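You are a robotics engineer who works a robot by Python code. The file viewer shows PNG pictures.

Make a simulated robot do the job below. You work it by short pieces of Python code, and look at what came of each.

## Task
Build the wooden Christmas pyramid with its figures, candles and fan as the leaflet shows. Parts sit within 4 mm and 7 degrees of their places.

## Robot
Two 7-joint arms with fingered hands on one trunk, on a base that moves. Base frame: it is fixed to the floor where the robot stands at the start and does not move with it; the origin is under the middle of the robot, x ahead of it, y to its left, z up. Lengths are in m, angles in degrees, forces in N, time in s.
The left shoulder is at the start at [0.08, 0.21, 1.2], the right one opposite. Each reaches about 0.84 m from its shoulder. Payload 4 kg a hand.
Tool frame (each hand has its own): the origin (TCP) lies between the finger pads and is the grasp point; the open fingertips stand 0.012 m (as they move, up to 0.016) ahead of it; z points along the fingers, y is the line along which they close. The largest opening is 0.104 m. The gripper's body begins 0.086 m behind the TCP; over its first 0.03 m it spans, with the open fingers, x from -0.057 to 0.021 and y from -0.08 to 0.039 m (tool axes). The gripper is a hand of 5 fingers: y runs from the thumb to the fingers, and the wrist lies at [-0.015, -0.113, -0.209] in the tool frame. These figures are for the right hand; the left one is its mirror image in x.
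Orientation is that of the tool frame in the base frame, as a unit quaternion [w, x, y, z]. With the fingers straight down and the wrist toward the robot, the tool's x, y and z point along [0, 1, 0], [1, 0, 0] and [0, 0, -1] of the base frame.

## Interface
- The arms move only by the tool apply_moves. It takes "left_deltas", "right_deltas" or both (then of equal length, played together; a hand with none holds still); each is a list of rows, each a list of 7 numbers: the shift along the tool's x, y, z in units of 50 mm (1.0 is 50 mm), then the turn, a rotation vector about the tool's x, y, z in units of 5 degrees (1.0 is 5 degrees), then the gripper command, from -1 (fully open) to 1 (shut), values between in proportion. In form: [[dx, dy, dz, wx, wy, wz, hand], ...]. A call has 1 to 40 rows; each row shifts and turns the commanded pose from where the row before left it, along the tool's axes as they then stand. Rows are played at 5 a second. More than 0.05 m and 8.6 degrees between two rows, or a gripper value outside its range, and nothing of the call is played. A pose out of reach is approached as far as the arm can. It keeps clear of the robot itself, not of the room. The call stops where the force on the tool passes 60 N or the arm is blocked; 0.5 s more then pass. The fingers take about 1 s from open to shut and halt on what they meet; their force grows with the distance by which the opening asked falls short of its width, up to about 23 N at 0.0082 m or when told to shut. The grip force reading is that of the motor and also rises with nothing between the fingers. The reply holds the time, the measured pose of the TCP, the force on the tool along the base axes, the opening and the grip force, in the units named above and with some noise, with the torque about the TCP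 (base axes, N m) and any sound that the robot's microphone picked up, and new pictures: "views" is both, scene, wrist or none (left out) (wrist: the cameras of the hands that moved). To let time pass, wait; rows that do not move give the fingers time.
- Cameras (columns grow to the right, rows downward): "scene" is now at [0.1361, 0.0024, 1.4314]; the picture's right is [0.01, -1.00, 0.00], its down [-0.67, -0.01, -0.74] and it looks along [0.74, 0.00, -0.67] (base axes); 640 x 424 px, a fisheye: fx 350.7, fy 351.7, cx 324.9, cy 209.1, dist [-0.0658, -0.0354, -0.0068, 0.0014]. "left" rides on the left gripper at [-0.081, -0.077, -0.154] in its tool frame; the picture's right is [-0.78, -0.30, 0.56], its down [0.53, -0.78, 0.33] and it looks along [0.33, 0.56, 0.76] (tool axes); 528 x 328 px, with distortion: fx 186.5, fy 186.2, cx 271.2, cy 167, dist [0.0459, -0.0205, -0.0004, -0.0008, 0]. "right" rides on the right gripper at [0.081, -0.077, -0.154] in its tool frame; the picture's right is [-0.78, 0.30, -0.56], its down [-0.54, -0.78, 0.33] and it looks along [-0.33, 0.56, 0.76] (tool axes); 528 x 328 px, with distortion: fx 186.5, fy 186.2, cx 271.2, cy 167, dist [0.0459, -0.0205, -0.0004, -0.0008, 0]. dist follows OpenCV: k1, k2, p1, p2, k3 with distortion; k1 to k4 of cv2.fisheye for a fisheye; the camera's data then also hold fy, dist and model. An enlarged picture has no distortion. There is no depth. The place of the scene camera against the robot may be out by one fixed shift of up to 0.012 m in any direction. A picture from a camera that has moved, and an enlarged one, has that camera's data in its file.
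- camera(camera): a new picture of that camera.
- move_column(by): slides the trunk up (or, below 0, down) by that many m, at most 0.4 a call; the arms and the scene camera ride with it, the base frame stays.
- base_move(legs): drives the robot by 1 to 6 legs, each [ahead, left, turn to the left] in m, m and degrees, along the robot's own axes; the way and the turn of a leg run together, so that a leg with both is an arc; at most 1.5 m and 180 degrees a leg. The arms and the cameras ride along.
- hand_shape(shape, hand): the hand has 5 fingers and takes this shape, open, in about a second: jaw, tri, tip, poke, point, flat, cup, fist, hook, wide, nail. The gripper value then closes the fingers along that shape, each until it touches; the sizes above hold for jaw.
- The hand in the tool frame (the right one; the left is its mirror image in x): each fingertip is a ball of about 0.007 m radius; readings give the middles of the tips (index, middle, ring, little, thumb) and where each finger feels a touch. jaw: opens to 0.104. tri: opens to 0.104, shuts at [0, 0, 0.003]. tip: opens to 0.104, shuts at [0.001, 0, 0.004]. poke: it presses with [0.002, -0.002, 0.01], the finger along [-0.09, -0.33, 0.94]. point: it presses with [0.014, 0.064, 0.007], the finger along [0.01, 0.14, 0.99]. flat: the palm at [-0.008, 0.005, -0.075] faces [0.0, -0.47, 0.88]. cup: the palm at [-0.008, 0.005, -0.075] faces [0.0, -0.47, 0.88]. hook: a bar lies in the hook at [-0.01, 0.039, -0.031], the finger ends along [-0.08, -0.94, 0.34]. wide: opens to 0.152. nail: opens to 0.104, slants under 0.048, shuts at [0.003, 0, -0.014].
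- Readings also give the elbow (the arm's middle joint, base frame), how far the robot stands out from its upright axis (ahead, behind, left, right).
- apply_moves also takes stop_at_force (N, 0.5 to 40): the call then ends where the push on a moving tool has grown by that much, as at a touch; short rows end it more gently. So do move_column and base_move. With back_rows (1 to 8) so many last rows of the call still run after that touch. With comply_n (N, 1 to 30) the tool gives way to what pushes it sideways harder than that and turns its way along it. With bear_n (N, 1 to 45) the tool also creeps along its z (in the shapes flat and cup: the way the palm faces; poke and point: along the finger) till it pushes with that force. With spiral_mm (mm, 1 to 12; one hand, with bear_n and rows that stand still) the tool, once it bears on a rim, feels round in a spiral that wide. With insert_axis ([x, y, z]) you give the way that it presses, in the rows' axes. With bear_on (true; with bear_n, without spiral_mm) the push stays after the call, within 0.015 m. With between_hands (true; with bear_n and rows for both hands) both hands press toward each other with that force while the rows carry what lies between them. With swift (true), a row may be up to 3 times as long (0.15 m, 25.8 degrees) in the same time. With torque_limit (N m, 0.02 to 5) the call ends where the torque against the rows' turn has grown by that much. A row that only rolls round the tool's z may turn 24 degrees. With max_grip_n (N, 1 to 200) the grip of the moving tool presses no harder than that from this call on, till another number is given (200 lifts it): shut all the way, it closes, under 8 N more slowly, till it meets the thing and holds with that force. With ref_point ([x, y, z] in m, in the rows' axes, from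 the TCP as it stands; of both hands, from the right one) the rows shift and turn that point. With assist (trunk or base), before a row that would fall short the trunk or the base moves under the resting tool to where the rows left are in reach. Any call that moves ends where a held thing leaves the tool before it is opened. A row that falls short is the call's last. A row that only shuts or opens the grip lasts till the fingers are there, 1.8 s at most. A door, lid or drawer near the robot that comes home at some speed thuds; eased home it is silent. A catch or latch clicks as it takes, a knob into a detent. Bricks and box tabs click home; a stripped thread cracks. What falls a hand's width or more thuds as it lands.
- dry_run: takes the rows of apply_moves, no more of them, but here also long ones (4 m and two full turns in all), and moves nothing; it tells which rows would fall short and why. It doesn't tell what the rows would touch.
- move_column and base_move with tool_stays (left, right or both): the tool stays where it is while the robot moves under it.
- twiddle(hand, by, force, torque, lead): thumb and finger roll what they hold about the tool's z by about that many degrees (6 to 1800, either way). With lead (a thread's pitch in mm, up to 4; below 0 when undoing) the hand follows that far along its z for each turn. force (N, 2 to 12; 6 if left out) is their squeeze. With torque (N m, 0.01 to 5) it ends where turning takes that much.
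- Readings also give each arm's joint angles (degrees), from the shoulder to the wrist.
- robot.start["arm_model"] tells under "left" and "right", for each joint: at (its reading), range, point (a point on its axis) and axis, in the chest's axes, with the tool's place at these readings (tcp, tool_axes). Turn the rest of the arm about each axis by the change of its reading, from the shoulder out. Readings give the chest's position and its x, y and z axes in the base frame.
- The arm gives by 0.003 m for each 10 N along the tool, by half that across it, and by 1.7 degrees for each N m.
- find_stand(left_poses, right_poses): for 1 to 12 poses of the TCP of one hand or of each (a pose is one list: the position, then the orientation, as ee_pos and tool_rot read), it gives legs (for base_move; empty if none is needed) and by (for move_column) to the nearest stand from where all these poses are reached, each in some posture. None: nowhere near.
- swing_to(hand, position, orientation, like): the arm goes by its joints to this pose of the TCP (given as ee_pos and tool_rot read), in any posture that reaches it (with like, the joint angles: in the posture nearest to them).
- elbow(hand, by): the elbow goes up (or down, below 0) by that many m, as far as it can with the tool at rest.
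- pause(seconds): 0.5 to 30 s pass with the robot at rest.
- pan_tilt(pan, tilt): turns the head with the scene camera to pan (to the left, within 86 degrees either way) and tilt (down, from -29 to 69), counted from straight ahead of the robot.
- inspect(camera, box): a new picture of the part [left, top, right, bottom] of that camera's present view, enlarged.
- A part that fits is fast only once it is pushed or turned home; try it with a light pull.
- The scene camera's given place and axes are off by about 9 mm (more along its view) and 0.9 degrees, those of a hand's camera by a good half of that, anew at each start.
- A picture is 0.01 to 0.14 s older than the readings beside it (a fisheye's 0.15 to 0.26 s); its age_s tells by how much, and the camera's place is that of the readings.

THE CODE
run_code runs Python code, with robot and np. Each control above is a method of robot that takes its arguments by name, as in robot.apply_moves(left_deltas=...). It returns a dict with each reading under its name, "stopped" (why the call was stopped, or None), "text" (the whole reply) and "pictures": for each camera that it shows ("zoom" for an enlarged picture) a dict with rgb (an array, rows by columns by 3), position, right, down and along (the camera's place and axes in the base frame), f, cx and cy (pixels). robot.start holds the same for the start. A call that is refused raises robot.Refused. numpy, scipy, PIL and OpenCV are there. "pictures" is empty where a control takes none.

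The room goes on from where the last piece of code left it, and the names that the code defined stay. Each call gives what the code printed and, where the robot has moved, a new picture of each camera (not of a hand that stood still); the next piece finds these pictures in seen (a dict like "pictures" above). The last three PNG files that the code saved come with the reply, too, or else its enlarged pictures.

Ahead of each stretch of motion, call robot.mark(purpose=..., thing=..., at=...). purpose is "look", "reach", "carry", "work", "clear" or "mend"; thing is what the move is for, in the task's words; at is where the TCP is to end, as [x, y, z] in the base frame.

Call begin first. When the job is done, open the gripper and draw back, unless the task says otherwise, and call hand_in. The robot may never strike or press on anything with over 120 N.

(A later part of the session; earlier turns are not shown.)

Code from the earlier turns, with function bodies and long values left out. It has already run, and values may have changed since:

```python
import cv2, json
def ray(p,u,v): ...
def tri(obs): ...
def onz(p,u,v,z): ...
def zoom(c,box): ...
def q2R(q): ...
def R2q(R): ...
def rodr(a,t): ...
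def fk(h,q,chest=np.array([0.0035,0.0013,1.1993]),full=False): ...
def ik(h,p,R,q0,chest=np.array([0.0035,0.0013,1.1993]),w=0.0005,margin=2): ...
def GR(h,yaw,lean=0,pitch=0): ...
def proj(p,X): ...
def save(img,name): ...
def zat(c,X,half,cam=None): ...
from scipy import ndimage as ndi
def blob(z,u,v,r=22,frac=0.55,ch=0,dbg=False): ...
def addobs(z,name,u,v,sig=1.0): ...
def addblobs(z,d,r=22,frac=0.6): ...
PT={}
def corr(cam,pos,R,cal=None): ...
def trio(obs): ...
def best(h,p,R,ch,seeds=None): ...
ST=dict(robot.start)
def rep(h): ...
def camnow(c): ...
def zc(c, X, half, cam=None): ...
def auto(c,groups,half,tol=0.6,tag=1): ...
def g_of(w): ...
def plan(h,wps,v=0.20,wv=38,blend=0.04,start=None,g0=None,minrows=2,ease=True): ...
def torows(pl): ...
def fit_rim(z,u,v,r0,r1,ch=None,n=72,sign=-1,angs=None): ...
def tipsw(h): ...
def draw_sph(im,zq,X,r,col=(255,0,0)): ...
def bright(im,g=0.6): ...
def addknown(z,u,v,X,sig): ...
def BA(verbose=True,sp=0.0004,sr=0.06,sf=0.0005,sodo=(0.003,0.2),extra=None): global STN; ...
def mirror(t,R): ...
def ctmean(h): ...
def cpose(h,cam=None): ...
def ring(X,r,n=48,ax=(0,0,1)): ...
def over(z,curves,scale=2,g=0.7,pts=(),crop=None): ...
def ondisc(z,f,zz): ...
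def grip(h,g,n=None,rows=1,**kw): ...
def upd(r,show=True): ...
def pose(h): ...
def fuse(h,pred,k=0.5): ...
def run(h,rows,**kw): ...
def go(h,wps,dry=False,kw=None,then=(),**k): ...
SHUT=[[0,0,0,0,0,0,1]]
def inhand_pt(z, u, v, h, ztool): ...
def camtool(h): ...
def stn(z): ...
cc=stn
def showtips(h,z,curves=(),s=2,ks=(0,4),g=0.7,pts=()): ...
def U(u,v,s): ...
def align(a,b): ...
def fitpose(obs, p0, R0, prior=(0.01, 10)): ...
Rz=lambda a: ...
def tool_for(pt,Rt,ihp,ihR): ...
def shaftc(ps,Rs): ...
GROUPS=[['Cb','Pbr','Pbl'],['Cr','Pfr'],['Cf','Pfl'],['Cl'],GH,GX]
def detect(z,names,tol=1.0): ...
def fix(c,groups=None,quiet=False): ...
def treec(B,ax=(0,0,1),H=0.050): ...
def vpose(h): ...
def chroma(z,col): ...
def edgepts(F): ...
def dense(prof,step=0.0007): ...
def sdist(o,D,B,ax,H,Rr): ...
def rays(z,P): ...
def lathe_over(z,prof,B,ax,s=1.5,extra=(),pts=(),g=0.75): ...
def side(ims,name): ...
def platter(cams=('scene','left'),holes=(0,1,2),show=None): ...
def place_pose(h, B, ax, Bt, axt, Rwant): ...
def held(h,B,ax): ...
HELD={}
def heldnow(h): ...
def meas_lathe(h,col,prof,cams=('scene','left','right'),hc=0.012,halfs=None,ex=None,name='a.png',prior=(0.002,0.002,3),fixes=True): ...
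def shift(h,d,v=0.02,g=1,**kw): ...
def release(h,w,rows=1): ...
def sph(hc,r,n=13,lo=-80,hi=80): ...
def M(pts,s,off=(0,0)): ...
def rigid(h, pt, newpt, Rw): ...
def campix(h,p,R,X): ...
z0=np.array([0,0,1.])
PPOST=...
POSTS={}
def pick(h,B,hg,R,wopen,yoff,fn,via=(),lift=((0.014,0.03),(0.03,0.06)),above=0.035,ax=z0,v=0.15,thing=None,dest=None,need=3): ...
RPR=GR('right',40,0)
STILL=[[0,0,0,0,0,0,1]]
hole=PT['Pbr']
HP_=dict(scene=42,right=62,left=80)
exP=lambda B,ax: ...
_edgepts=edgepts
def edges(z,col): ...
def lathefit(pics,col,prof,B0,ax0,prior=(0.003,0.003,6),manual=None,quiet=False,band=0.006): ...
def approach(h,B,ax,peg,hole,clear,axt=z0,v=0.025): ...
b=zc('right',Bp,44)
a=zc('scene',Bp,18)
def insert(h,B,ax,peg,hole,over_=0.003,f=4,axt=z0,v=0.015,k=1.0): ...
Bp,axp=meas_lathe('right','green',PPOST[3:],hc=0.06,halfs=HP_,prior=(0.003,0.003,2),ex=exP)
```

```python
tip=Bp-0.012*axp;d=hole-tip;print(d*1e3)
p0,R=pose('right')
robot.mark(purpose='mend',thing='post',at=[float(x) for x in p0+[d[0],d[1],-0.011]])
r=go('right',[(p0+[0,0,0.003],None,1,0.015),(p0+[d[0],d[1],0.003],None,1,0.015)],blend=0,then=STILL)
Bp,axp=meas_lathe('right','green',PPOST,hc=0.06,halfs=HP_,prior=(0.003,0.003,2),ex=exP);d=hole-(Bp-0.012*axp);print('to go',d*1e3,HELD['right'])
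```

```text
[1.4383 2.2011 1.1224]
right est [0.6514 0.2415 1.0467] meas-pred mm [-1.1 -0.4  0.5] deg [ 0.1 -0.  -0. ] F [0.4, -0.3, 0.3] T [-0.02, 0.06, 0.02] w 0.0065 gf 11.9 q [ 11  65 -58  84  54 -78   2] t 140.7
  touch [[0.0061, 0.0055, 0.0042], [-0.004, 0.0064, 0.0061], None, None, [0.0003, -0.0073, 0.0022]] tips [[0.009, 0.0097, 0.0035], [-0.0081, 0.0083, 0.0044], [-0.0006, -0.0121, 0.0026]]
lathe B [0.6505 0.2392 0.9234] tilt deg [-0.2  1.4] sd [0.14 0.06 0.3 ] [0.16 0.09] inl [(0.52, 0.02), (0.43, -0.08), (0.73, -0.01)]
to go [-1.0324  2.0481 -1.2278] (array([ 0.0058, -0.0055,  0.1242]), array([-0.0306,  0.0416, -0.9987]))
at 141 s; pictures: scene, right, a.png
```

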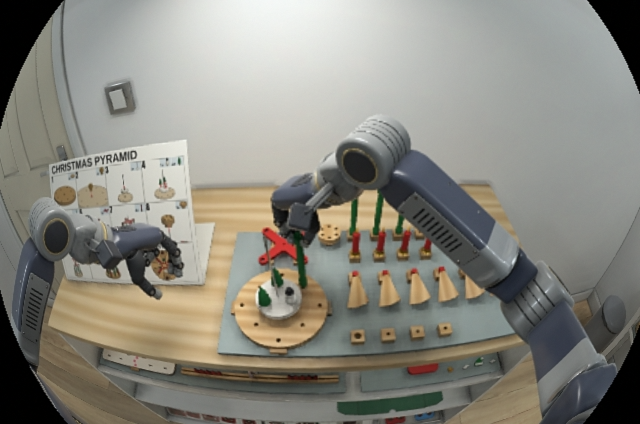

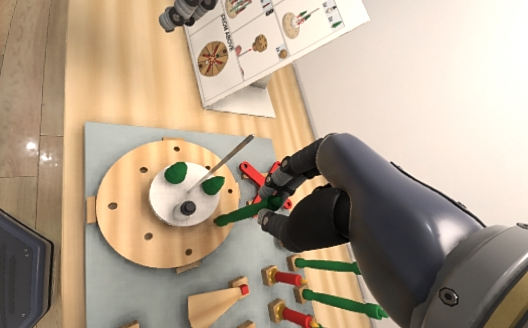

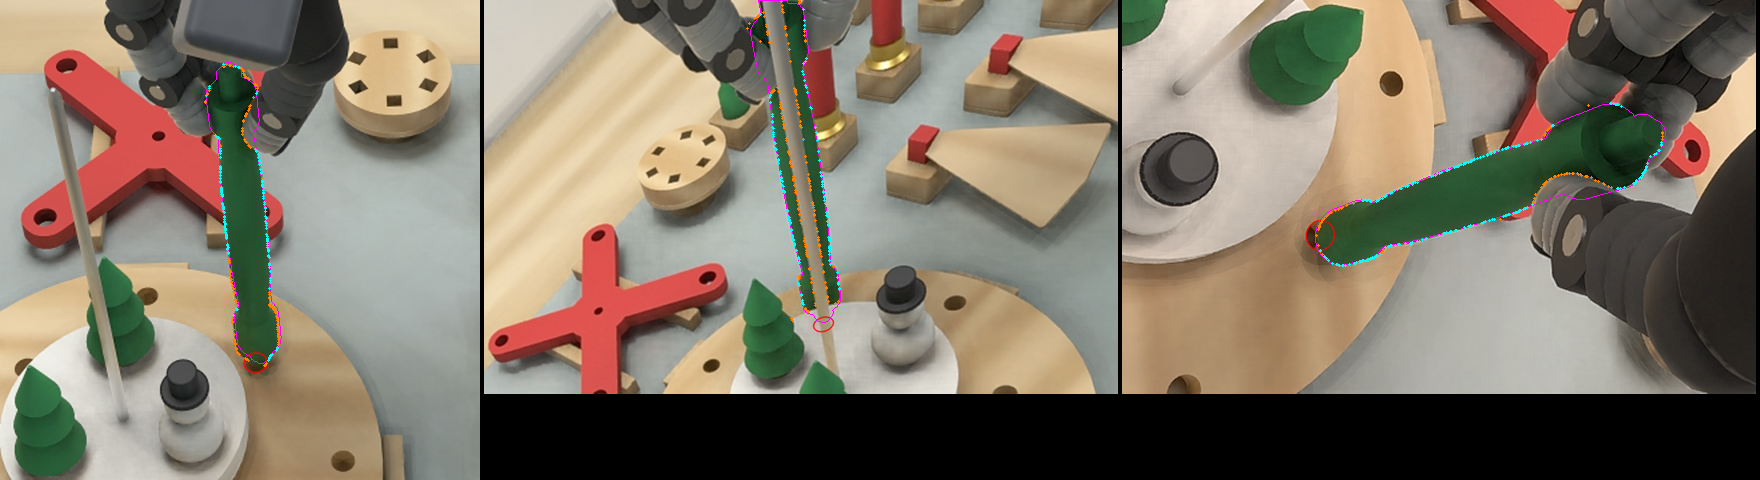

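```python
p0,R=pose('right')
r=go('right',[(p0+[d[0],d[1],0.001],None,1,0.012)],blend=0,then=STILL*2,kw=dict(max_grip_n=20))
Bp,axp=meas_lathe('right','green',PPOST,hc=0.06,halfs=HP_,prior=(0.003,0.003,2),ex=exP);d=hole-(Bp-0.012*axp);print('to go',d*1e3,HELD['right'])
```

```text
>> left_mean force: [0.1, -0.03, -0.08]
  >> right_mean force: [-0.17, -0.07, -0.14]
right est [0.6505 0.2434 1.0482] meas-pred mm [ 0.3 -0.2  1.2] deg [ 0.  0. -0.] F [0.0, 0.2, -0.7] T [0.02, -0.01, 0.04] w 0.0054 gf 19.4 q [ 11  65 -58  84  54 -78   2] t 141.7
  touch [[0.0064, 0.0066, 0.0047], [-0.0049, 0.0064, 0.0052], None, None, [0.001, -0.0072, 0.0029]] tips [[0.009, 0.0097, 0.0035], [-0.0084, 0.0082, 0.0045], [0.0, -0.0124, 0.0024]]
lathe B [0.648  0.2396 0.9258] tilt deg [0.8 2.1] sd [0.12 0.05 0.24] [0.11 0.07] inl [(0.82, 0.01), (0.5, -0.1), (0.87, -0.01)]
to go [ 1.7091  1.7625 -3.5479] (array([ 0.0066, -0.0076,  0.1235]), array([-0.036 ,  0.0612, -0.9975]))
at 142 s; pictures: scene, a.png
```

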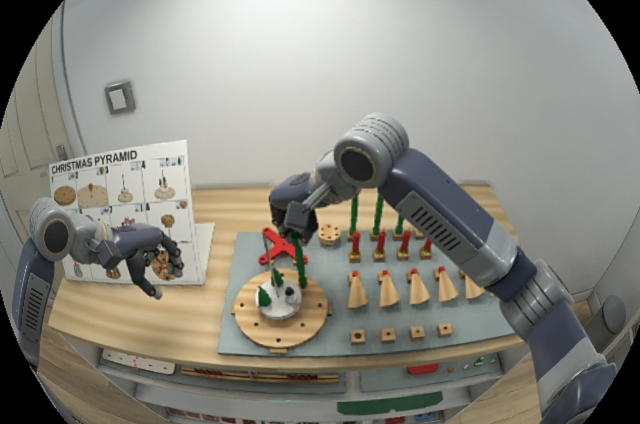

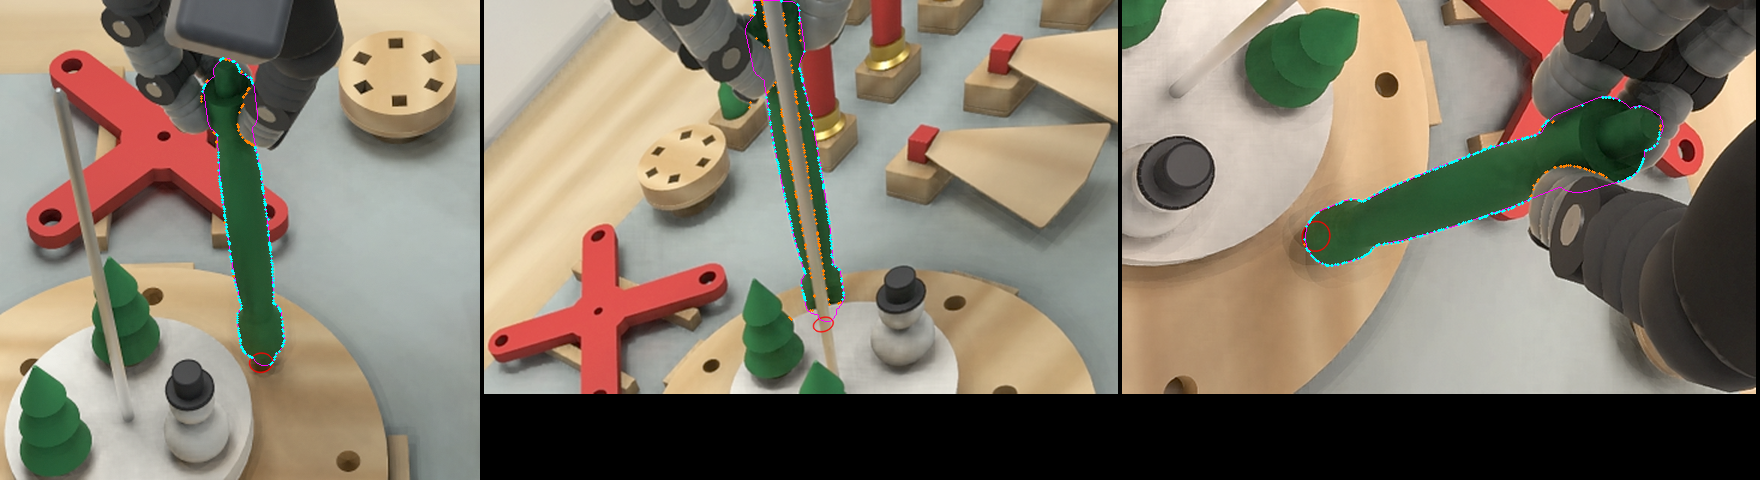

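```python
p0,R=pose('right');dd=d+[0.0005,0.0007,0]
r=go('right',[(p0+[dd[0],dd[1],-0.001],None,1,0.02),(p0+[dd[0],dd[1],d[2]-0.015],None,1,0.02)],blend=0,ease=False,kw=dict(stop_at_force=6))
Bp,axp=meas_lathe('right','green',PPOST[3:],hc=0.06,halfs=HP_,prior=(0.003,0.003,2),ex=exP);print('seat',(Bp-hole)*1e3)
```

```text
STOPPED: stopped in row 5 (right hand): the force on the tool changed by as much as was asked; the commanded pose now lies on the row's line, as far along as the tool got
right est [0.6525 0.2466 1.0449] meas-pred mm [-0.2  0.7 15.2] deg [ 0.1 -0.1  0. ] F [0.3, -1.1, 0.4] T [0.03, -0.01, 0.03] w 0.0054 gf 20.1 q [ 10  65 -58  83  53 -77   2] t 143.2
  touch [[0.0054, 0.0058, 0.0045], [-0.0046, 0.0055, 0.0051], None, None, [-0.0002, -0.0071, 0.0035]] tips [[0.009, 0.0097, 0.0035], [-0.0084, 0.0082, 0.0045], [0.0, -0.0124, 0.0024]]
lathe B [0.6497 0.2439 0.9219] tilt deg [0.7 2. ] sd [0.14 0.05 0.27] [0.12 0.07] inl [(0.82, 0.01), (0.39, -0.0), (0.84, -0.04)]
seat [ 0.1887  2.9994 11.6711]
at 143 s; pictures: scene, right, a.png
```

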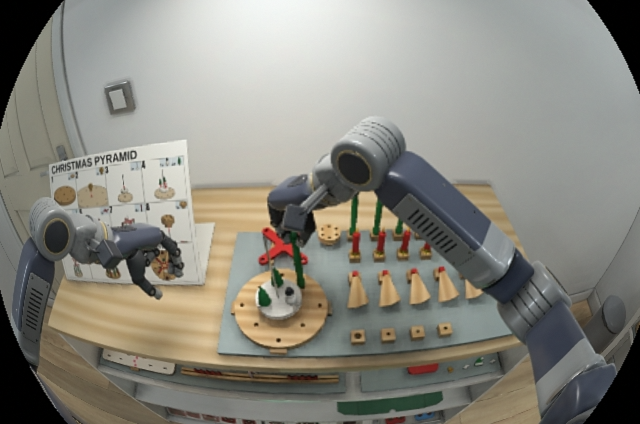

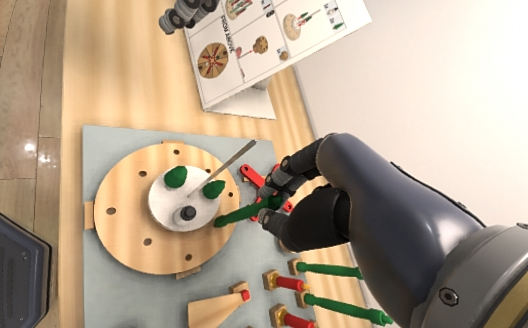

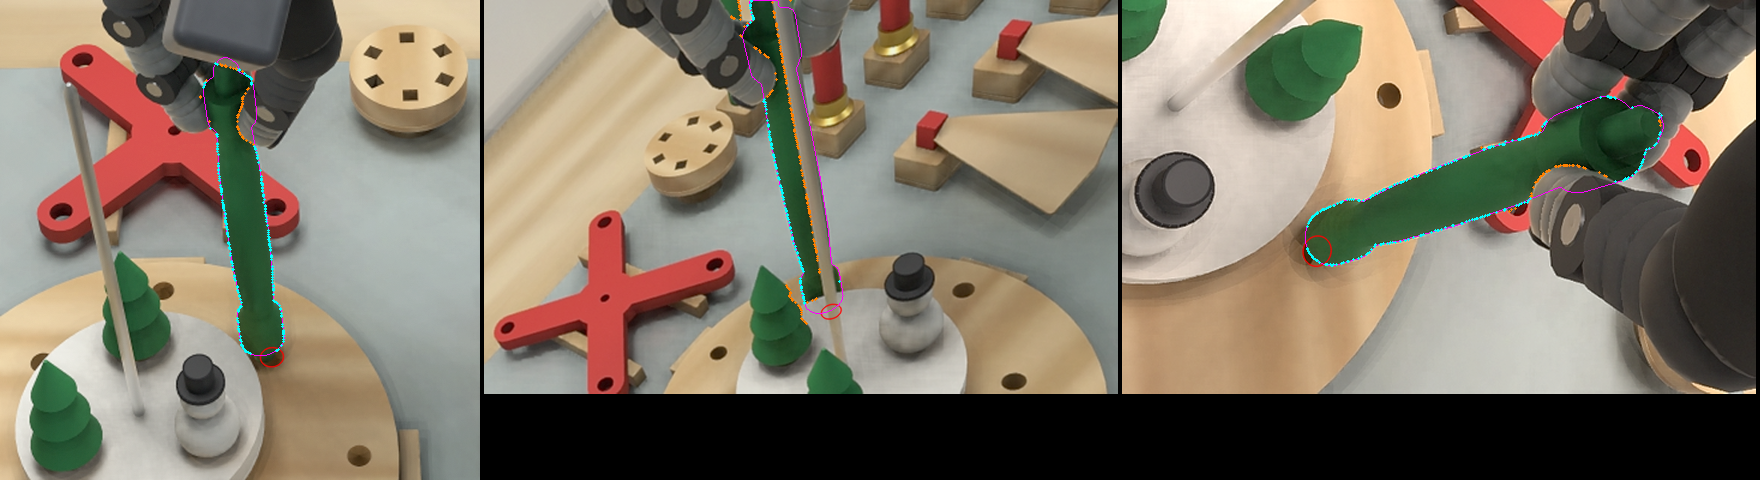

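```python
tip=Bp-0.012*axp;d=hole-tip;print(d*1e3)
p0,R=pose('right')
r=go('right',[(p0+[d[0],d[1],0.0015],None,1,0.012)],blend=0,then=STILL)
Bp,axp=meas_lathe('right','green',PPOST,hc=0.06,halfs=HP_,prior=(0.003,0.003,2),ex=exP);d=hole-(Bp-0.012*axp);print('to go',d*1e3,HELD['right'])
if np.hypot(*d[:2])<0.0016:
    p0,R=pose('right')
    r=go('right',[(p0+[d[0]/2,d[1]/2,d[2]-0.002],None,1,0.015),(p0+[d[0]/2-0.0012,d[1]/2-0.003,d[2]-0.016],None,1,0.015)],blend=0,kw=dict(stop_at_force=6))
    Bp,axp=meas_lathe('right','green',PPOST[3:],hc=0.06,halfs=HP_,prior=(0.003,0.003,2),ex=exP,name='b.png');print('seat',(Bp-hole)*1e3)
```

```text
[-0.0506 -2.5805  0.3207]
right est [0.6525 0.2438 1.0462] meas-pred mm [-0.  -0.6 -0.6] deg [-0.1 -0.1 -0. ] F [0.1, -0.9, 0.1] T [0.02, 0.02, -0.01] w 0.0054 gf 19.7 q [ 11  65 -58  84  54 -77   2] t 144.0
  touch [[0.0051, 0.0058, 0.0038], [-0.0042, 0.0058, 0.0043], None, None, [0.0013, -0.007, 0.0034]] tips [[0.009, 0.0097, 0.0035], [-0.0084, 0.0082, 0.0045], [0.0, -0.0124, 0.0024]]
lathe B [0.6497 0.2412 0.9231] tilt deg [0.7 1.9] sd [0.13 0.06 0.26] [0.14 0.08] inl [(0.55, 0.02), (0.47, -0.08), (0.71, -0.09)]
to go [-0.0643  0.1794 -0.8712] (array([ 0.0071, -0.0075,  0.123 ]), array([-0.0372,  0.0607, -0.9975]))
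STOPPED: stopped in row 7 (right hand): the force on the tool changed by as much as was asked; the commanded pose now lies on the row's line, as far along as the tool got
right est [0.6521 0.241  1.0331] meas-pred mm [0.8 0.2 3.8] deg [ 0.2 -0.3  0. ] F [0.3, 0.7, 2.4] T [0.0, 0.01, -0.02] w 0.0054 gf 20.2 q [ 12  63 -58  84  52 -76   1] t 146.1
  touch [[0.0055, 0.0065, 0.0032], [-0.0051, 0.0065, 0.0052], None, None, [0.0006, -0.0062, 0.0029]] tips [[0.009, 0.0097, 0.0035], [-0.0084, 0.0082, 0.0045], [0.0, -0.0124, 0.0024]]
lathe B [0.6492 0.2406 0.9104] tilt deg [0.8 0.9] sd [0.13 0.05 0.24] [0.12 0.08] inl [(0.78, 0.03), (0.43, -0.04), (0.83, 0.01)]
seat [-0.3522 -0.3724  0.1791]
at 146 s; pictures: scene, right, a.png, b.png
```

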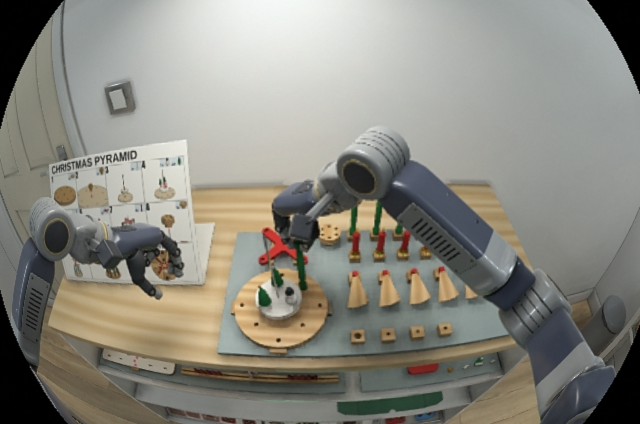

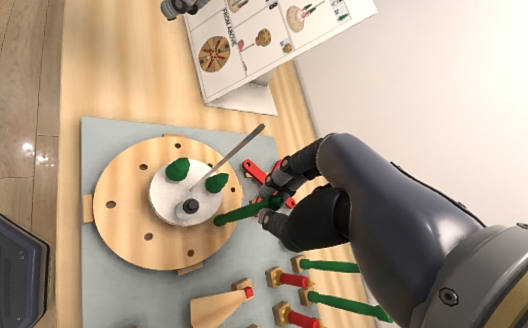

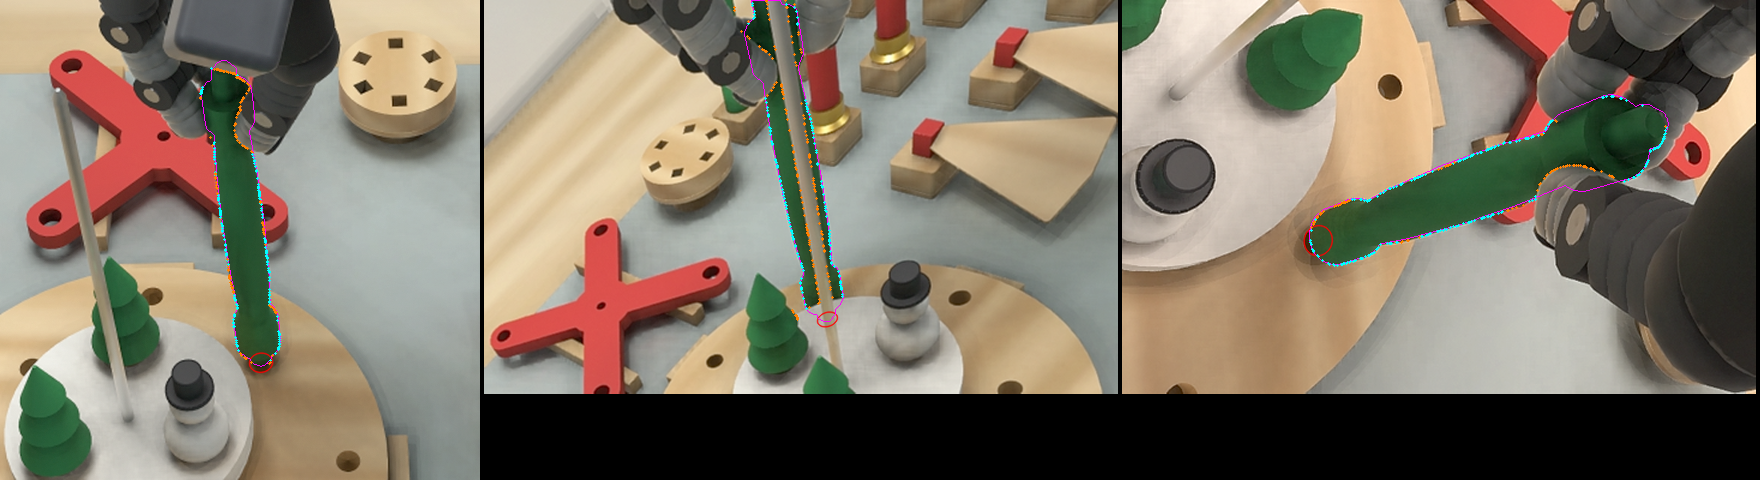

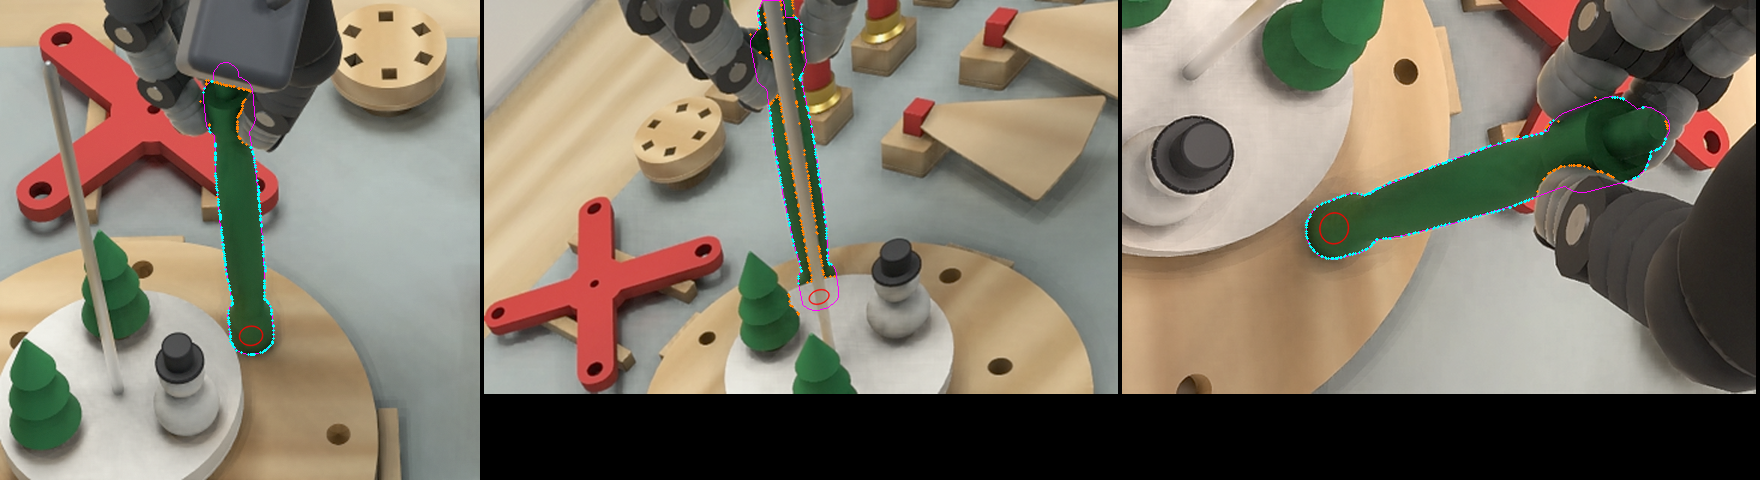

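```python
def pick(h,B,hg,R,wopen,yoff,fn,via=(),lift=((0.014,0.03),(0.03,0.06)),above=0.035,ax=z0,v=0.17,thing=None,dest=None,need=3,check=None):
    gp=B+hg*ax-0.0035*R[:,2]-yoff*R[:,1]
    robot.mark(purpose='reach',thing=thing,at=[float(x) for x in gp])
    wp=list(via)+[(gp+[0,0,above+0.02],R,g_of(wopen)),(gp+[0,0,above],R,g_of(wopen),0.08)]
    r=go(h,wp+[(gp,R,g_of(wopen))],dry=True,v=v,blend=0.03)
    assert 'every row' in r['text']
    r=go(h,wp,v=v,blend=0.03);fix(h,quiet=True)
    off=pose(h)[0]-vpose(h)[0];print('  vision offset mm',off*1e3)
    r=go(h,[(gp+off*0.7,R,g_of(wopen),0.06)],then=SHUT,kw=dict(max_grip_n=fn))
    fix(h,quiet=True);held(h,B,ax);p0,_=pose(h)
    if ST.get(h+'_touch') and sum(t is not None for t in ST[h+'_touch'])>=need:
        robot.mark(purpose='carry',thing=thing,at=[float(x) for x in dest+gp-B])
        r=go(h,[(p0+[0,0,d],None,1,s) for d,s in lift],blend=0,then=STILL);return not r['stopped']
    print('NOT LIFTED');return False
def drop_used(*names):
    for g in GROUPS:
        for n in names:
            if n in g:g.remove(n)
    GROUPS[:]=[g for g in GROUPS if g]
GROUPS=[list(g) for g in GROUPS];drop_used('Pbr')
p0,R=pose('right')
robot.mark(purpose='clear',thing='post',at=[float(x) for x in p0+[0,0,0.045]])
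release('right',0.032)
ok=pick('right',POSTS['T3'][0],0.1225,RPR,0.032,0.001,20,via=[(p0+[0,0,0.06],None,None,0.1)],thing='post',dest=PT['Pfr'])
Bp,axp=meas_lathe('right','green',PPOST,cams=('scene','right'),hc=0.06,halfs=HP_,prior=(0.004,0.002,4));print(HELD['right'])
assert ok
hole=PT['Pfr']
hp,hR=place_pose('right',Bp,axp,hole+[0,0,0.022],z0,GR('right',30,0))
p0,R=pose('right')
wp=[(np.r_[p0[:2]+[-0.008,0],1.14],None,1),([0.69,0.04,1.14],None,1),(hp+[-0.004,-0.05,0.05],hR,1),(hp+[-0.002,-0.004,0.02],hR,1,0.1),(hp,hR,1,0.05)]
r=go('right',wp,dry=True,v=0.17,blend=0.035)
assert 'every row' in r['text']
r=go('right',wp,v=0.17,blend=0.035,then=STILL)
Bp,axp=meas_lathe('right','green',PPOST,hc=0.06,halfs=HP_,prior=(0.004,0.002,4),ex=exP,name='b.png');print('to go',(hole-(Bp-0.012*axp))*1e3,HELD['right'])
```

```text
>> left_mean force: [-0.09, 0.12, -0.2]
  >> right_mean force: [0.01, -0.01, 0.59]
right est [0.6522 0.2411 1.033 ] meas-pred mm [ 0.2  0.2 -0. ] deg [-0.4  0.5 -0. ] F [-1.0, -0.6, 0.5] T [-0.04, -0.01, 0.01] w 0.0315 gf 0.1 q [ 12  63 -58  84  53 -76   1] t 147.8
14 rows: every row is in reach
right est [0.8009 0.0364 1.0705] meas-pred mm [-0.6  0.  -0.6] deg [-0.2  0.4 -0.1] F [0.8, -0.2, -0.3] T [-0.01, 0.04, 0.02] w 0.0315 gf 0.0 q [ 21  75 -46  52  63 -77 -22] t 151.5
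  vision offset mm [-0.3719  0.2459 -0.309 ]
right est [0.8008 0.0371 1.036 ] meas-pred mm [-0.6  1.4  0.8] deg [ 0.3  0.  -0.1] F [0.3, -0.7, -0.3] T [0.01, 0.0, -0.02] w 0.0076 gf 14.0 q [ 22  71 -47  53  61 -74 -23] t 154.1
  touch [[0.004, 0.0036, 0.0027], [-0.0071, 0.0075, 0.004], None, None, [-0.002, -0.0066, 0.0024]] tips [[0.0079, 0.0066, 0.0028], [-0.0085, 0.0103, 0.0041], [0.0001, -0.0122, 0.0033]]
right est [0.8008 0.0376 1.0661] meas-pred mm [-0.1  1.4  0.2] deg [ 0.2 -0.  -0. ] F [0.6, -0.1, -0.1] T [0.0, 0.0, -0.01] w 0.006 gf 13.4 q [ 21  74 -46  53  62 -77 -22] t 155.8
  touch [[0.0042, 0.0023, 0.0021], [-0.0074, 0.0067, 0.0036], None, None, [-0.0005, -0.0072, 0.0031]] tips [[0.0079, 0.0066, 0.0028], [-0.0085, 0.0103, 0.0041], [0.0001, -0.0122, 0.0033]]
lathe B [0.7995 0.0367 0.9392] tilt deg [ 0.9 -0.2] sd [0.35 0.09 0.44] [0.15 0.08] inl [(0.85, 0.02), (0.75, 0.02)]
(array([-0.0008, -0.0019,  0.1273]), array([-0.0087,  0.0114, -0.9999]))
17 rows: every row is in reach
STOPPED: stopped in row 18 (right hand): the held thing left the tool; the commanded pose is now the measured one
right est [0.5612 0.238  1.0632] meas-pred mm [-3.1 -0.9  3.6] deg [-0.1 -0.   0.3] F [0.1, -0.6, 0.7] T [0.01, 0.04, 0.02] w 0.0 gf 11.5 q [ 10  64 -63 106  39 -96  44] t 159.6
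lathe B [0.556  0.2297 0.9366] tilt deg [ 3.5 -0.4] sd [0.59 0.91 1.28] [1.63 1.46] inl [(0.24, -0.1), (0.34, -0.21)]
to go [  9.6066   7.1218 -14.4408] (array([-0.0017, -0.0104,  0.1264]), array([-0.0478,  0.0597, -0.9971]))
at 160 s; pictures: scene, right, a.png, b.png
```

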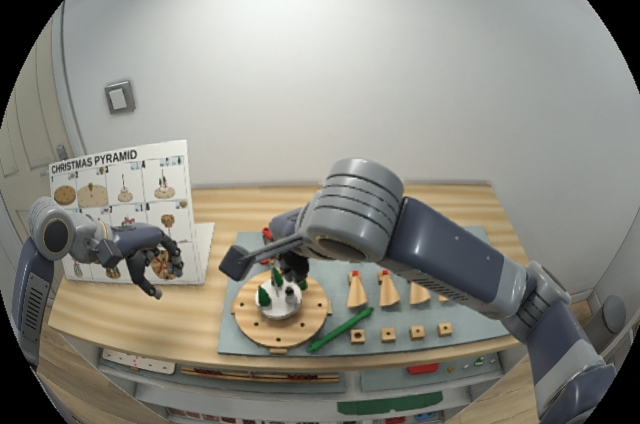

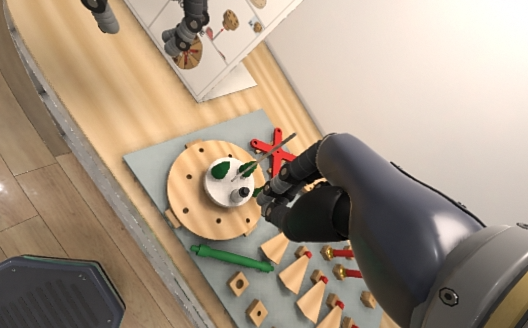

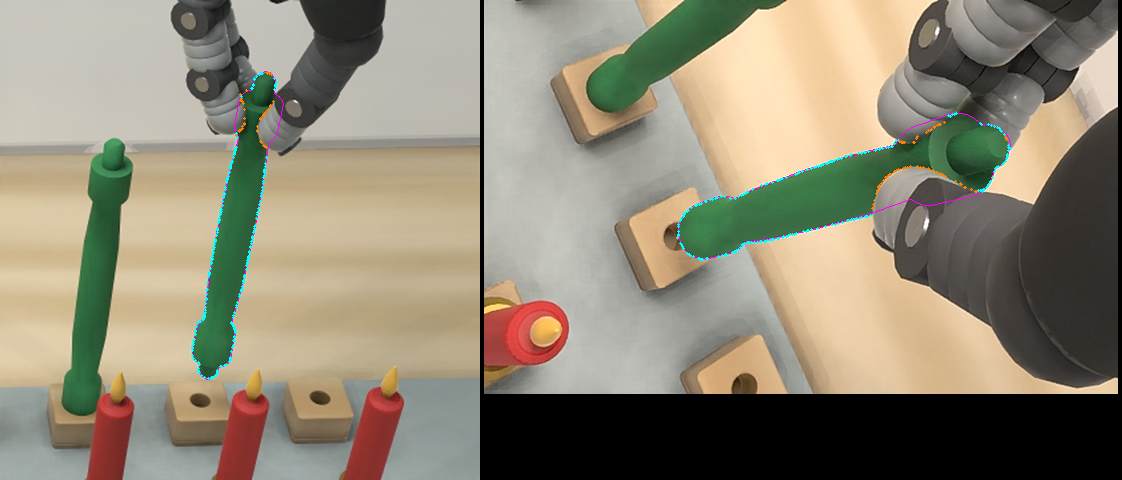

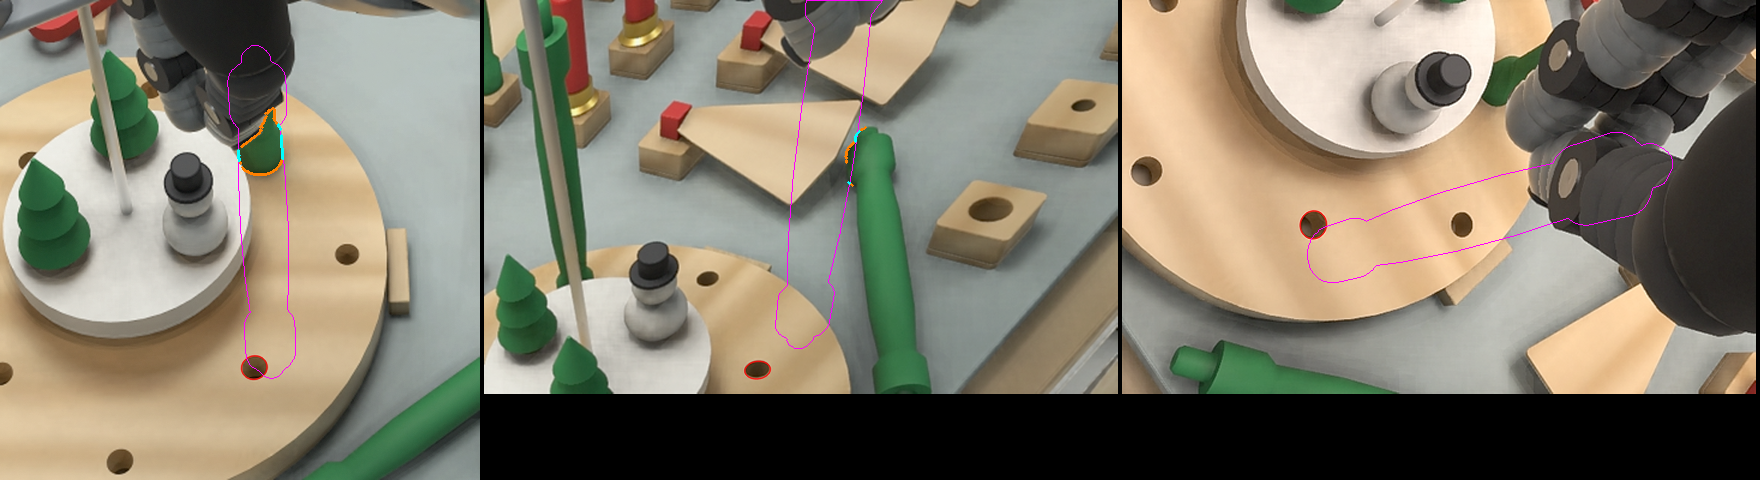

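```python
print(r['text'].split('\n')[-3:],[ln for ln in r['text'].split('\n') if 'sound' in ln or 'thud' in ln])
fix('scene');fix('right');fix('left')
c_=[0.555,0.17,0.905]
a=zc('scene',c_,45);b=zc('right',c_,80);c=zc('left',c_,75)
save(over(a,[],scale=1.5),'a.png');save(over(b,[]),'b.png');save(over(c,[]),'c.png')
```

```text
['chest axes: [[1.0, 0.0064, -0.0023], [-0.0064, 1.0, -0.0011], [0.0023, 0.0011, 1.0]]', 'head pan, tilt: [0.4, 41.9]', 'stopped in row 18 (right hand): the held thing left the tool; the commanded pose is now the measured one'] []
scene fix n 6 before px 0.5 after 0.13 max 0.5
right fix n 9 before px 2.2 after 0.21 max 0.6
left fix n 18 before px 0.5 after 0.13 max 0.6
at 160 s; pictures: a.png, b.png, c.png
```

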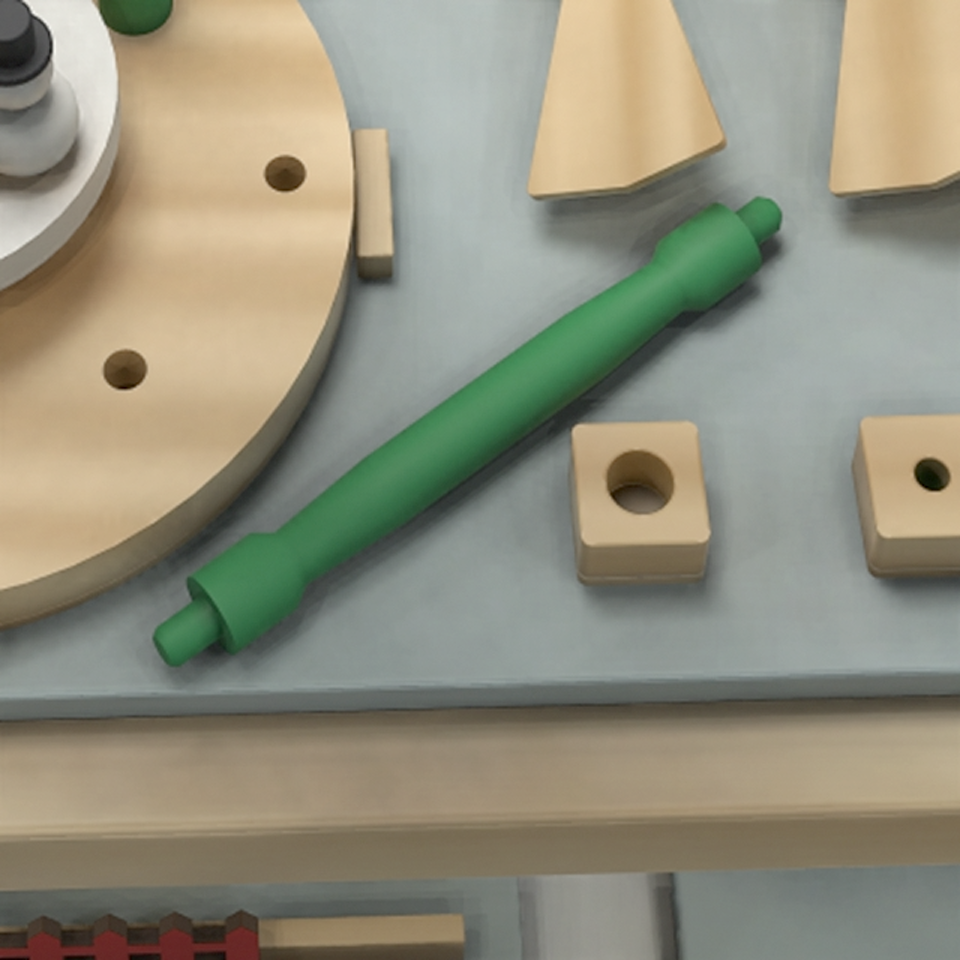

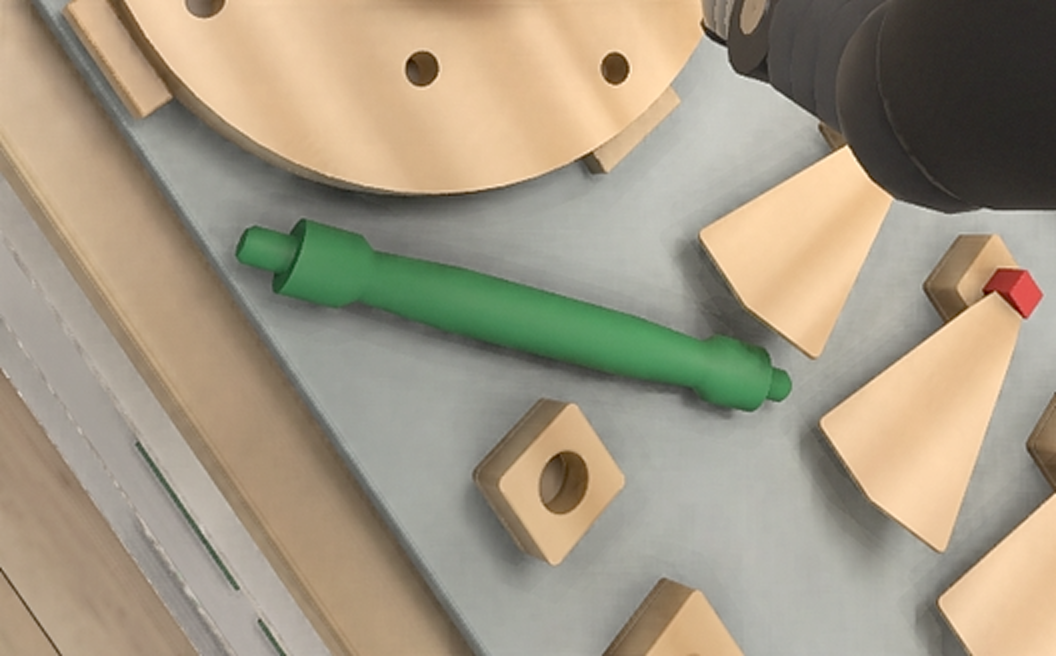

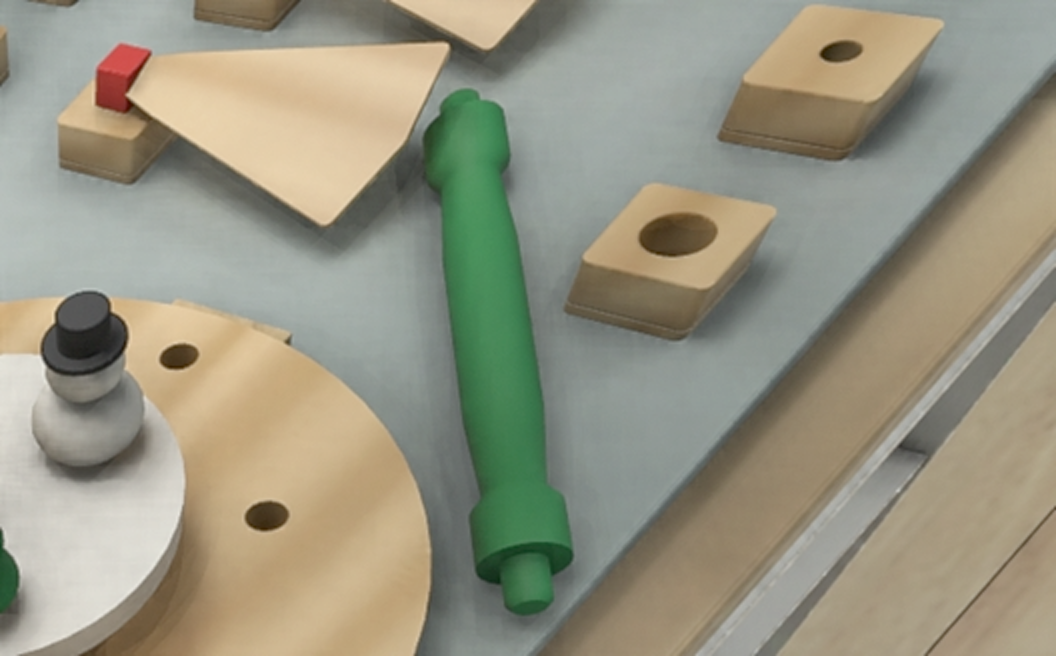

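```python
E1,e1=tri([(cc(a),*U(163,647,1.5)),(cc(b),*U(243,245,2)),(cc(c),*U(528,602,2))]);E2,e2=tri([(cc(a),*U(772,209,1.5)),(cc(b),*U(786,386,2)),(cc(c),*U(460,95,2))])
print(E1,e1,E2,e2,np.linalg.norm(E2-E1))
def radii(z,E1,E2):
    u=(E2-E1)/np.linalg.norm(E2-E1);P=edges(z,'green');o,D=rays(z,P);n=np.cross(D,u);n/=np.linalg.norm(n,axis=1,keepdims=True)
    dist=(o-E1)@n.T;m=np.cross(n,D);h=((o-E1)@m.T)/(m@u);return h,dist
im=np.full((500,1700,3),255,np.uint8)
for z,col in((a,(255,0,0)),(b,(0,0,255))):
    h,dd=radii(z,E1,E2)
    for x,y in zip(h,dd):
        if abs(y)<0.012 and -0.005<x<0.16:cv2.circle(im,(int(60+x*1e4),int(250-y*2e4)),1,col,-1)
for x in range(0,160,10):cv2.line(im,(60+x*10,0),(60+x*10,500),(200,200,200));cv2.putText(im,str(x),(62+x*10,245),0,0.5,(0,0,0))
for y in(-8,-4,4,8):cv2.line(im,(0,250-y*20),(1700,250-y*20),(200,200,200))
save(im,'a.png')
a4=zoom('scene',[60,196,84,220]);save(cv2.resize(a4['rgb'],None,fx=2,fy=2,interpolation=cv2.INTER_CUBIC),'b.png')
```

```text
[0.5147 0.2265 0.9024] [0.3, 0.4, 0.7] [0.6078 0.1079 0.9022] [0.5, 0.5, 0.4] 0.15079261889763942
at 160 s; pictures: a.png, b.png
```

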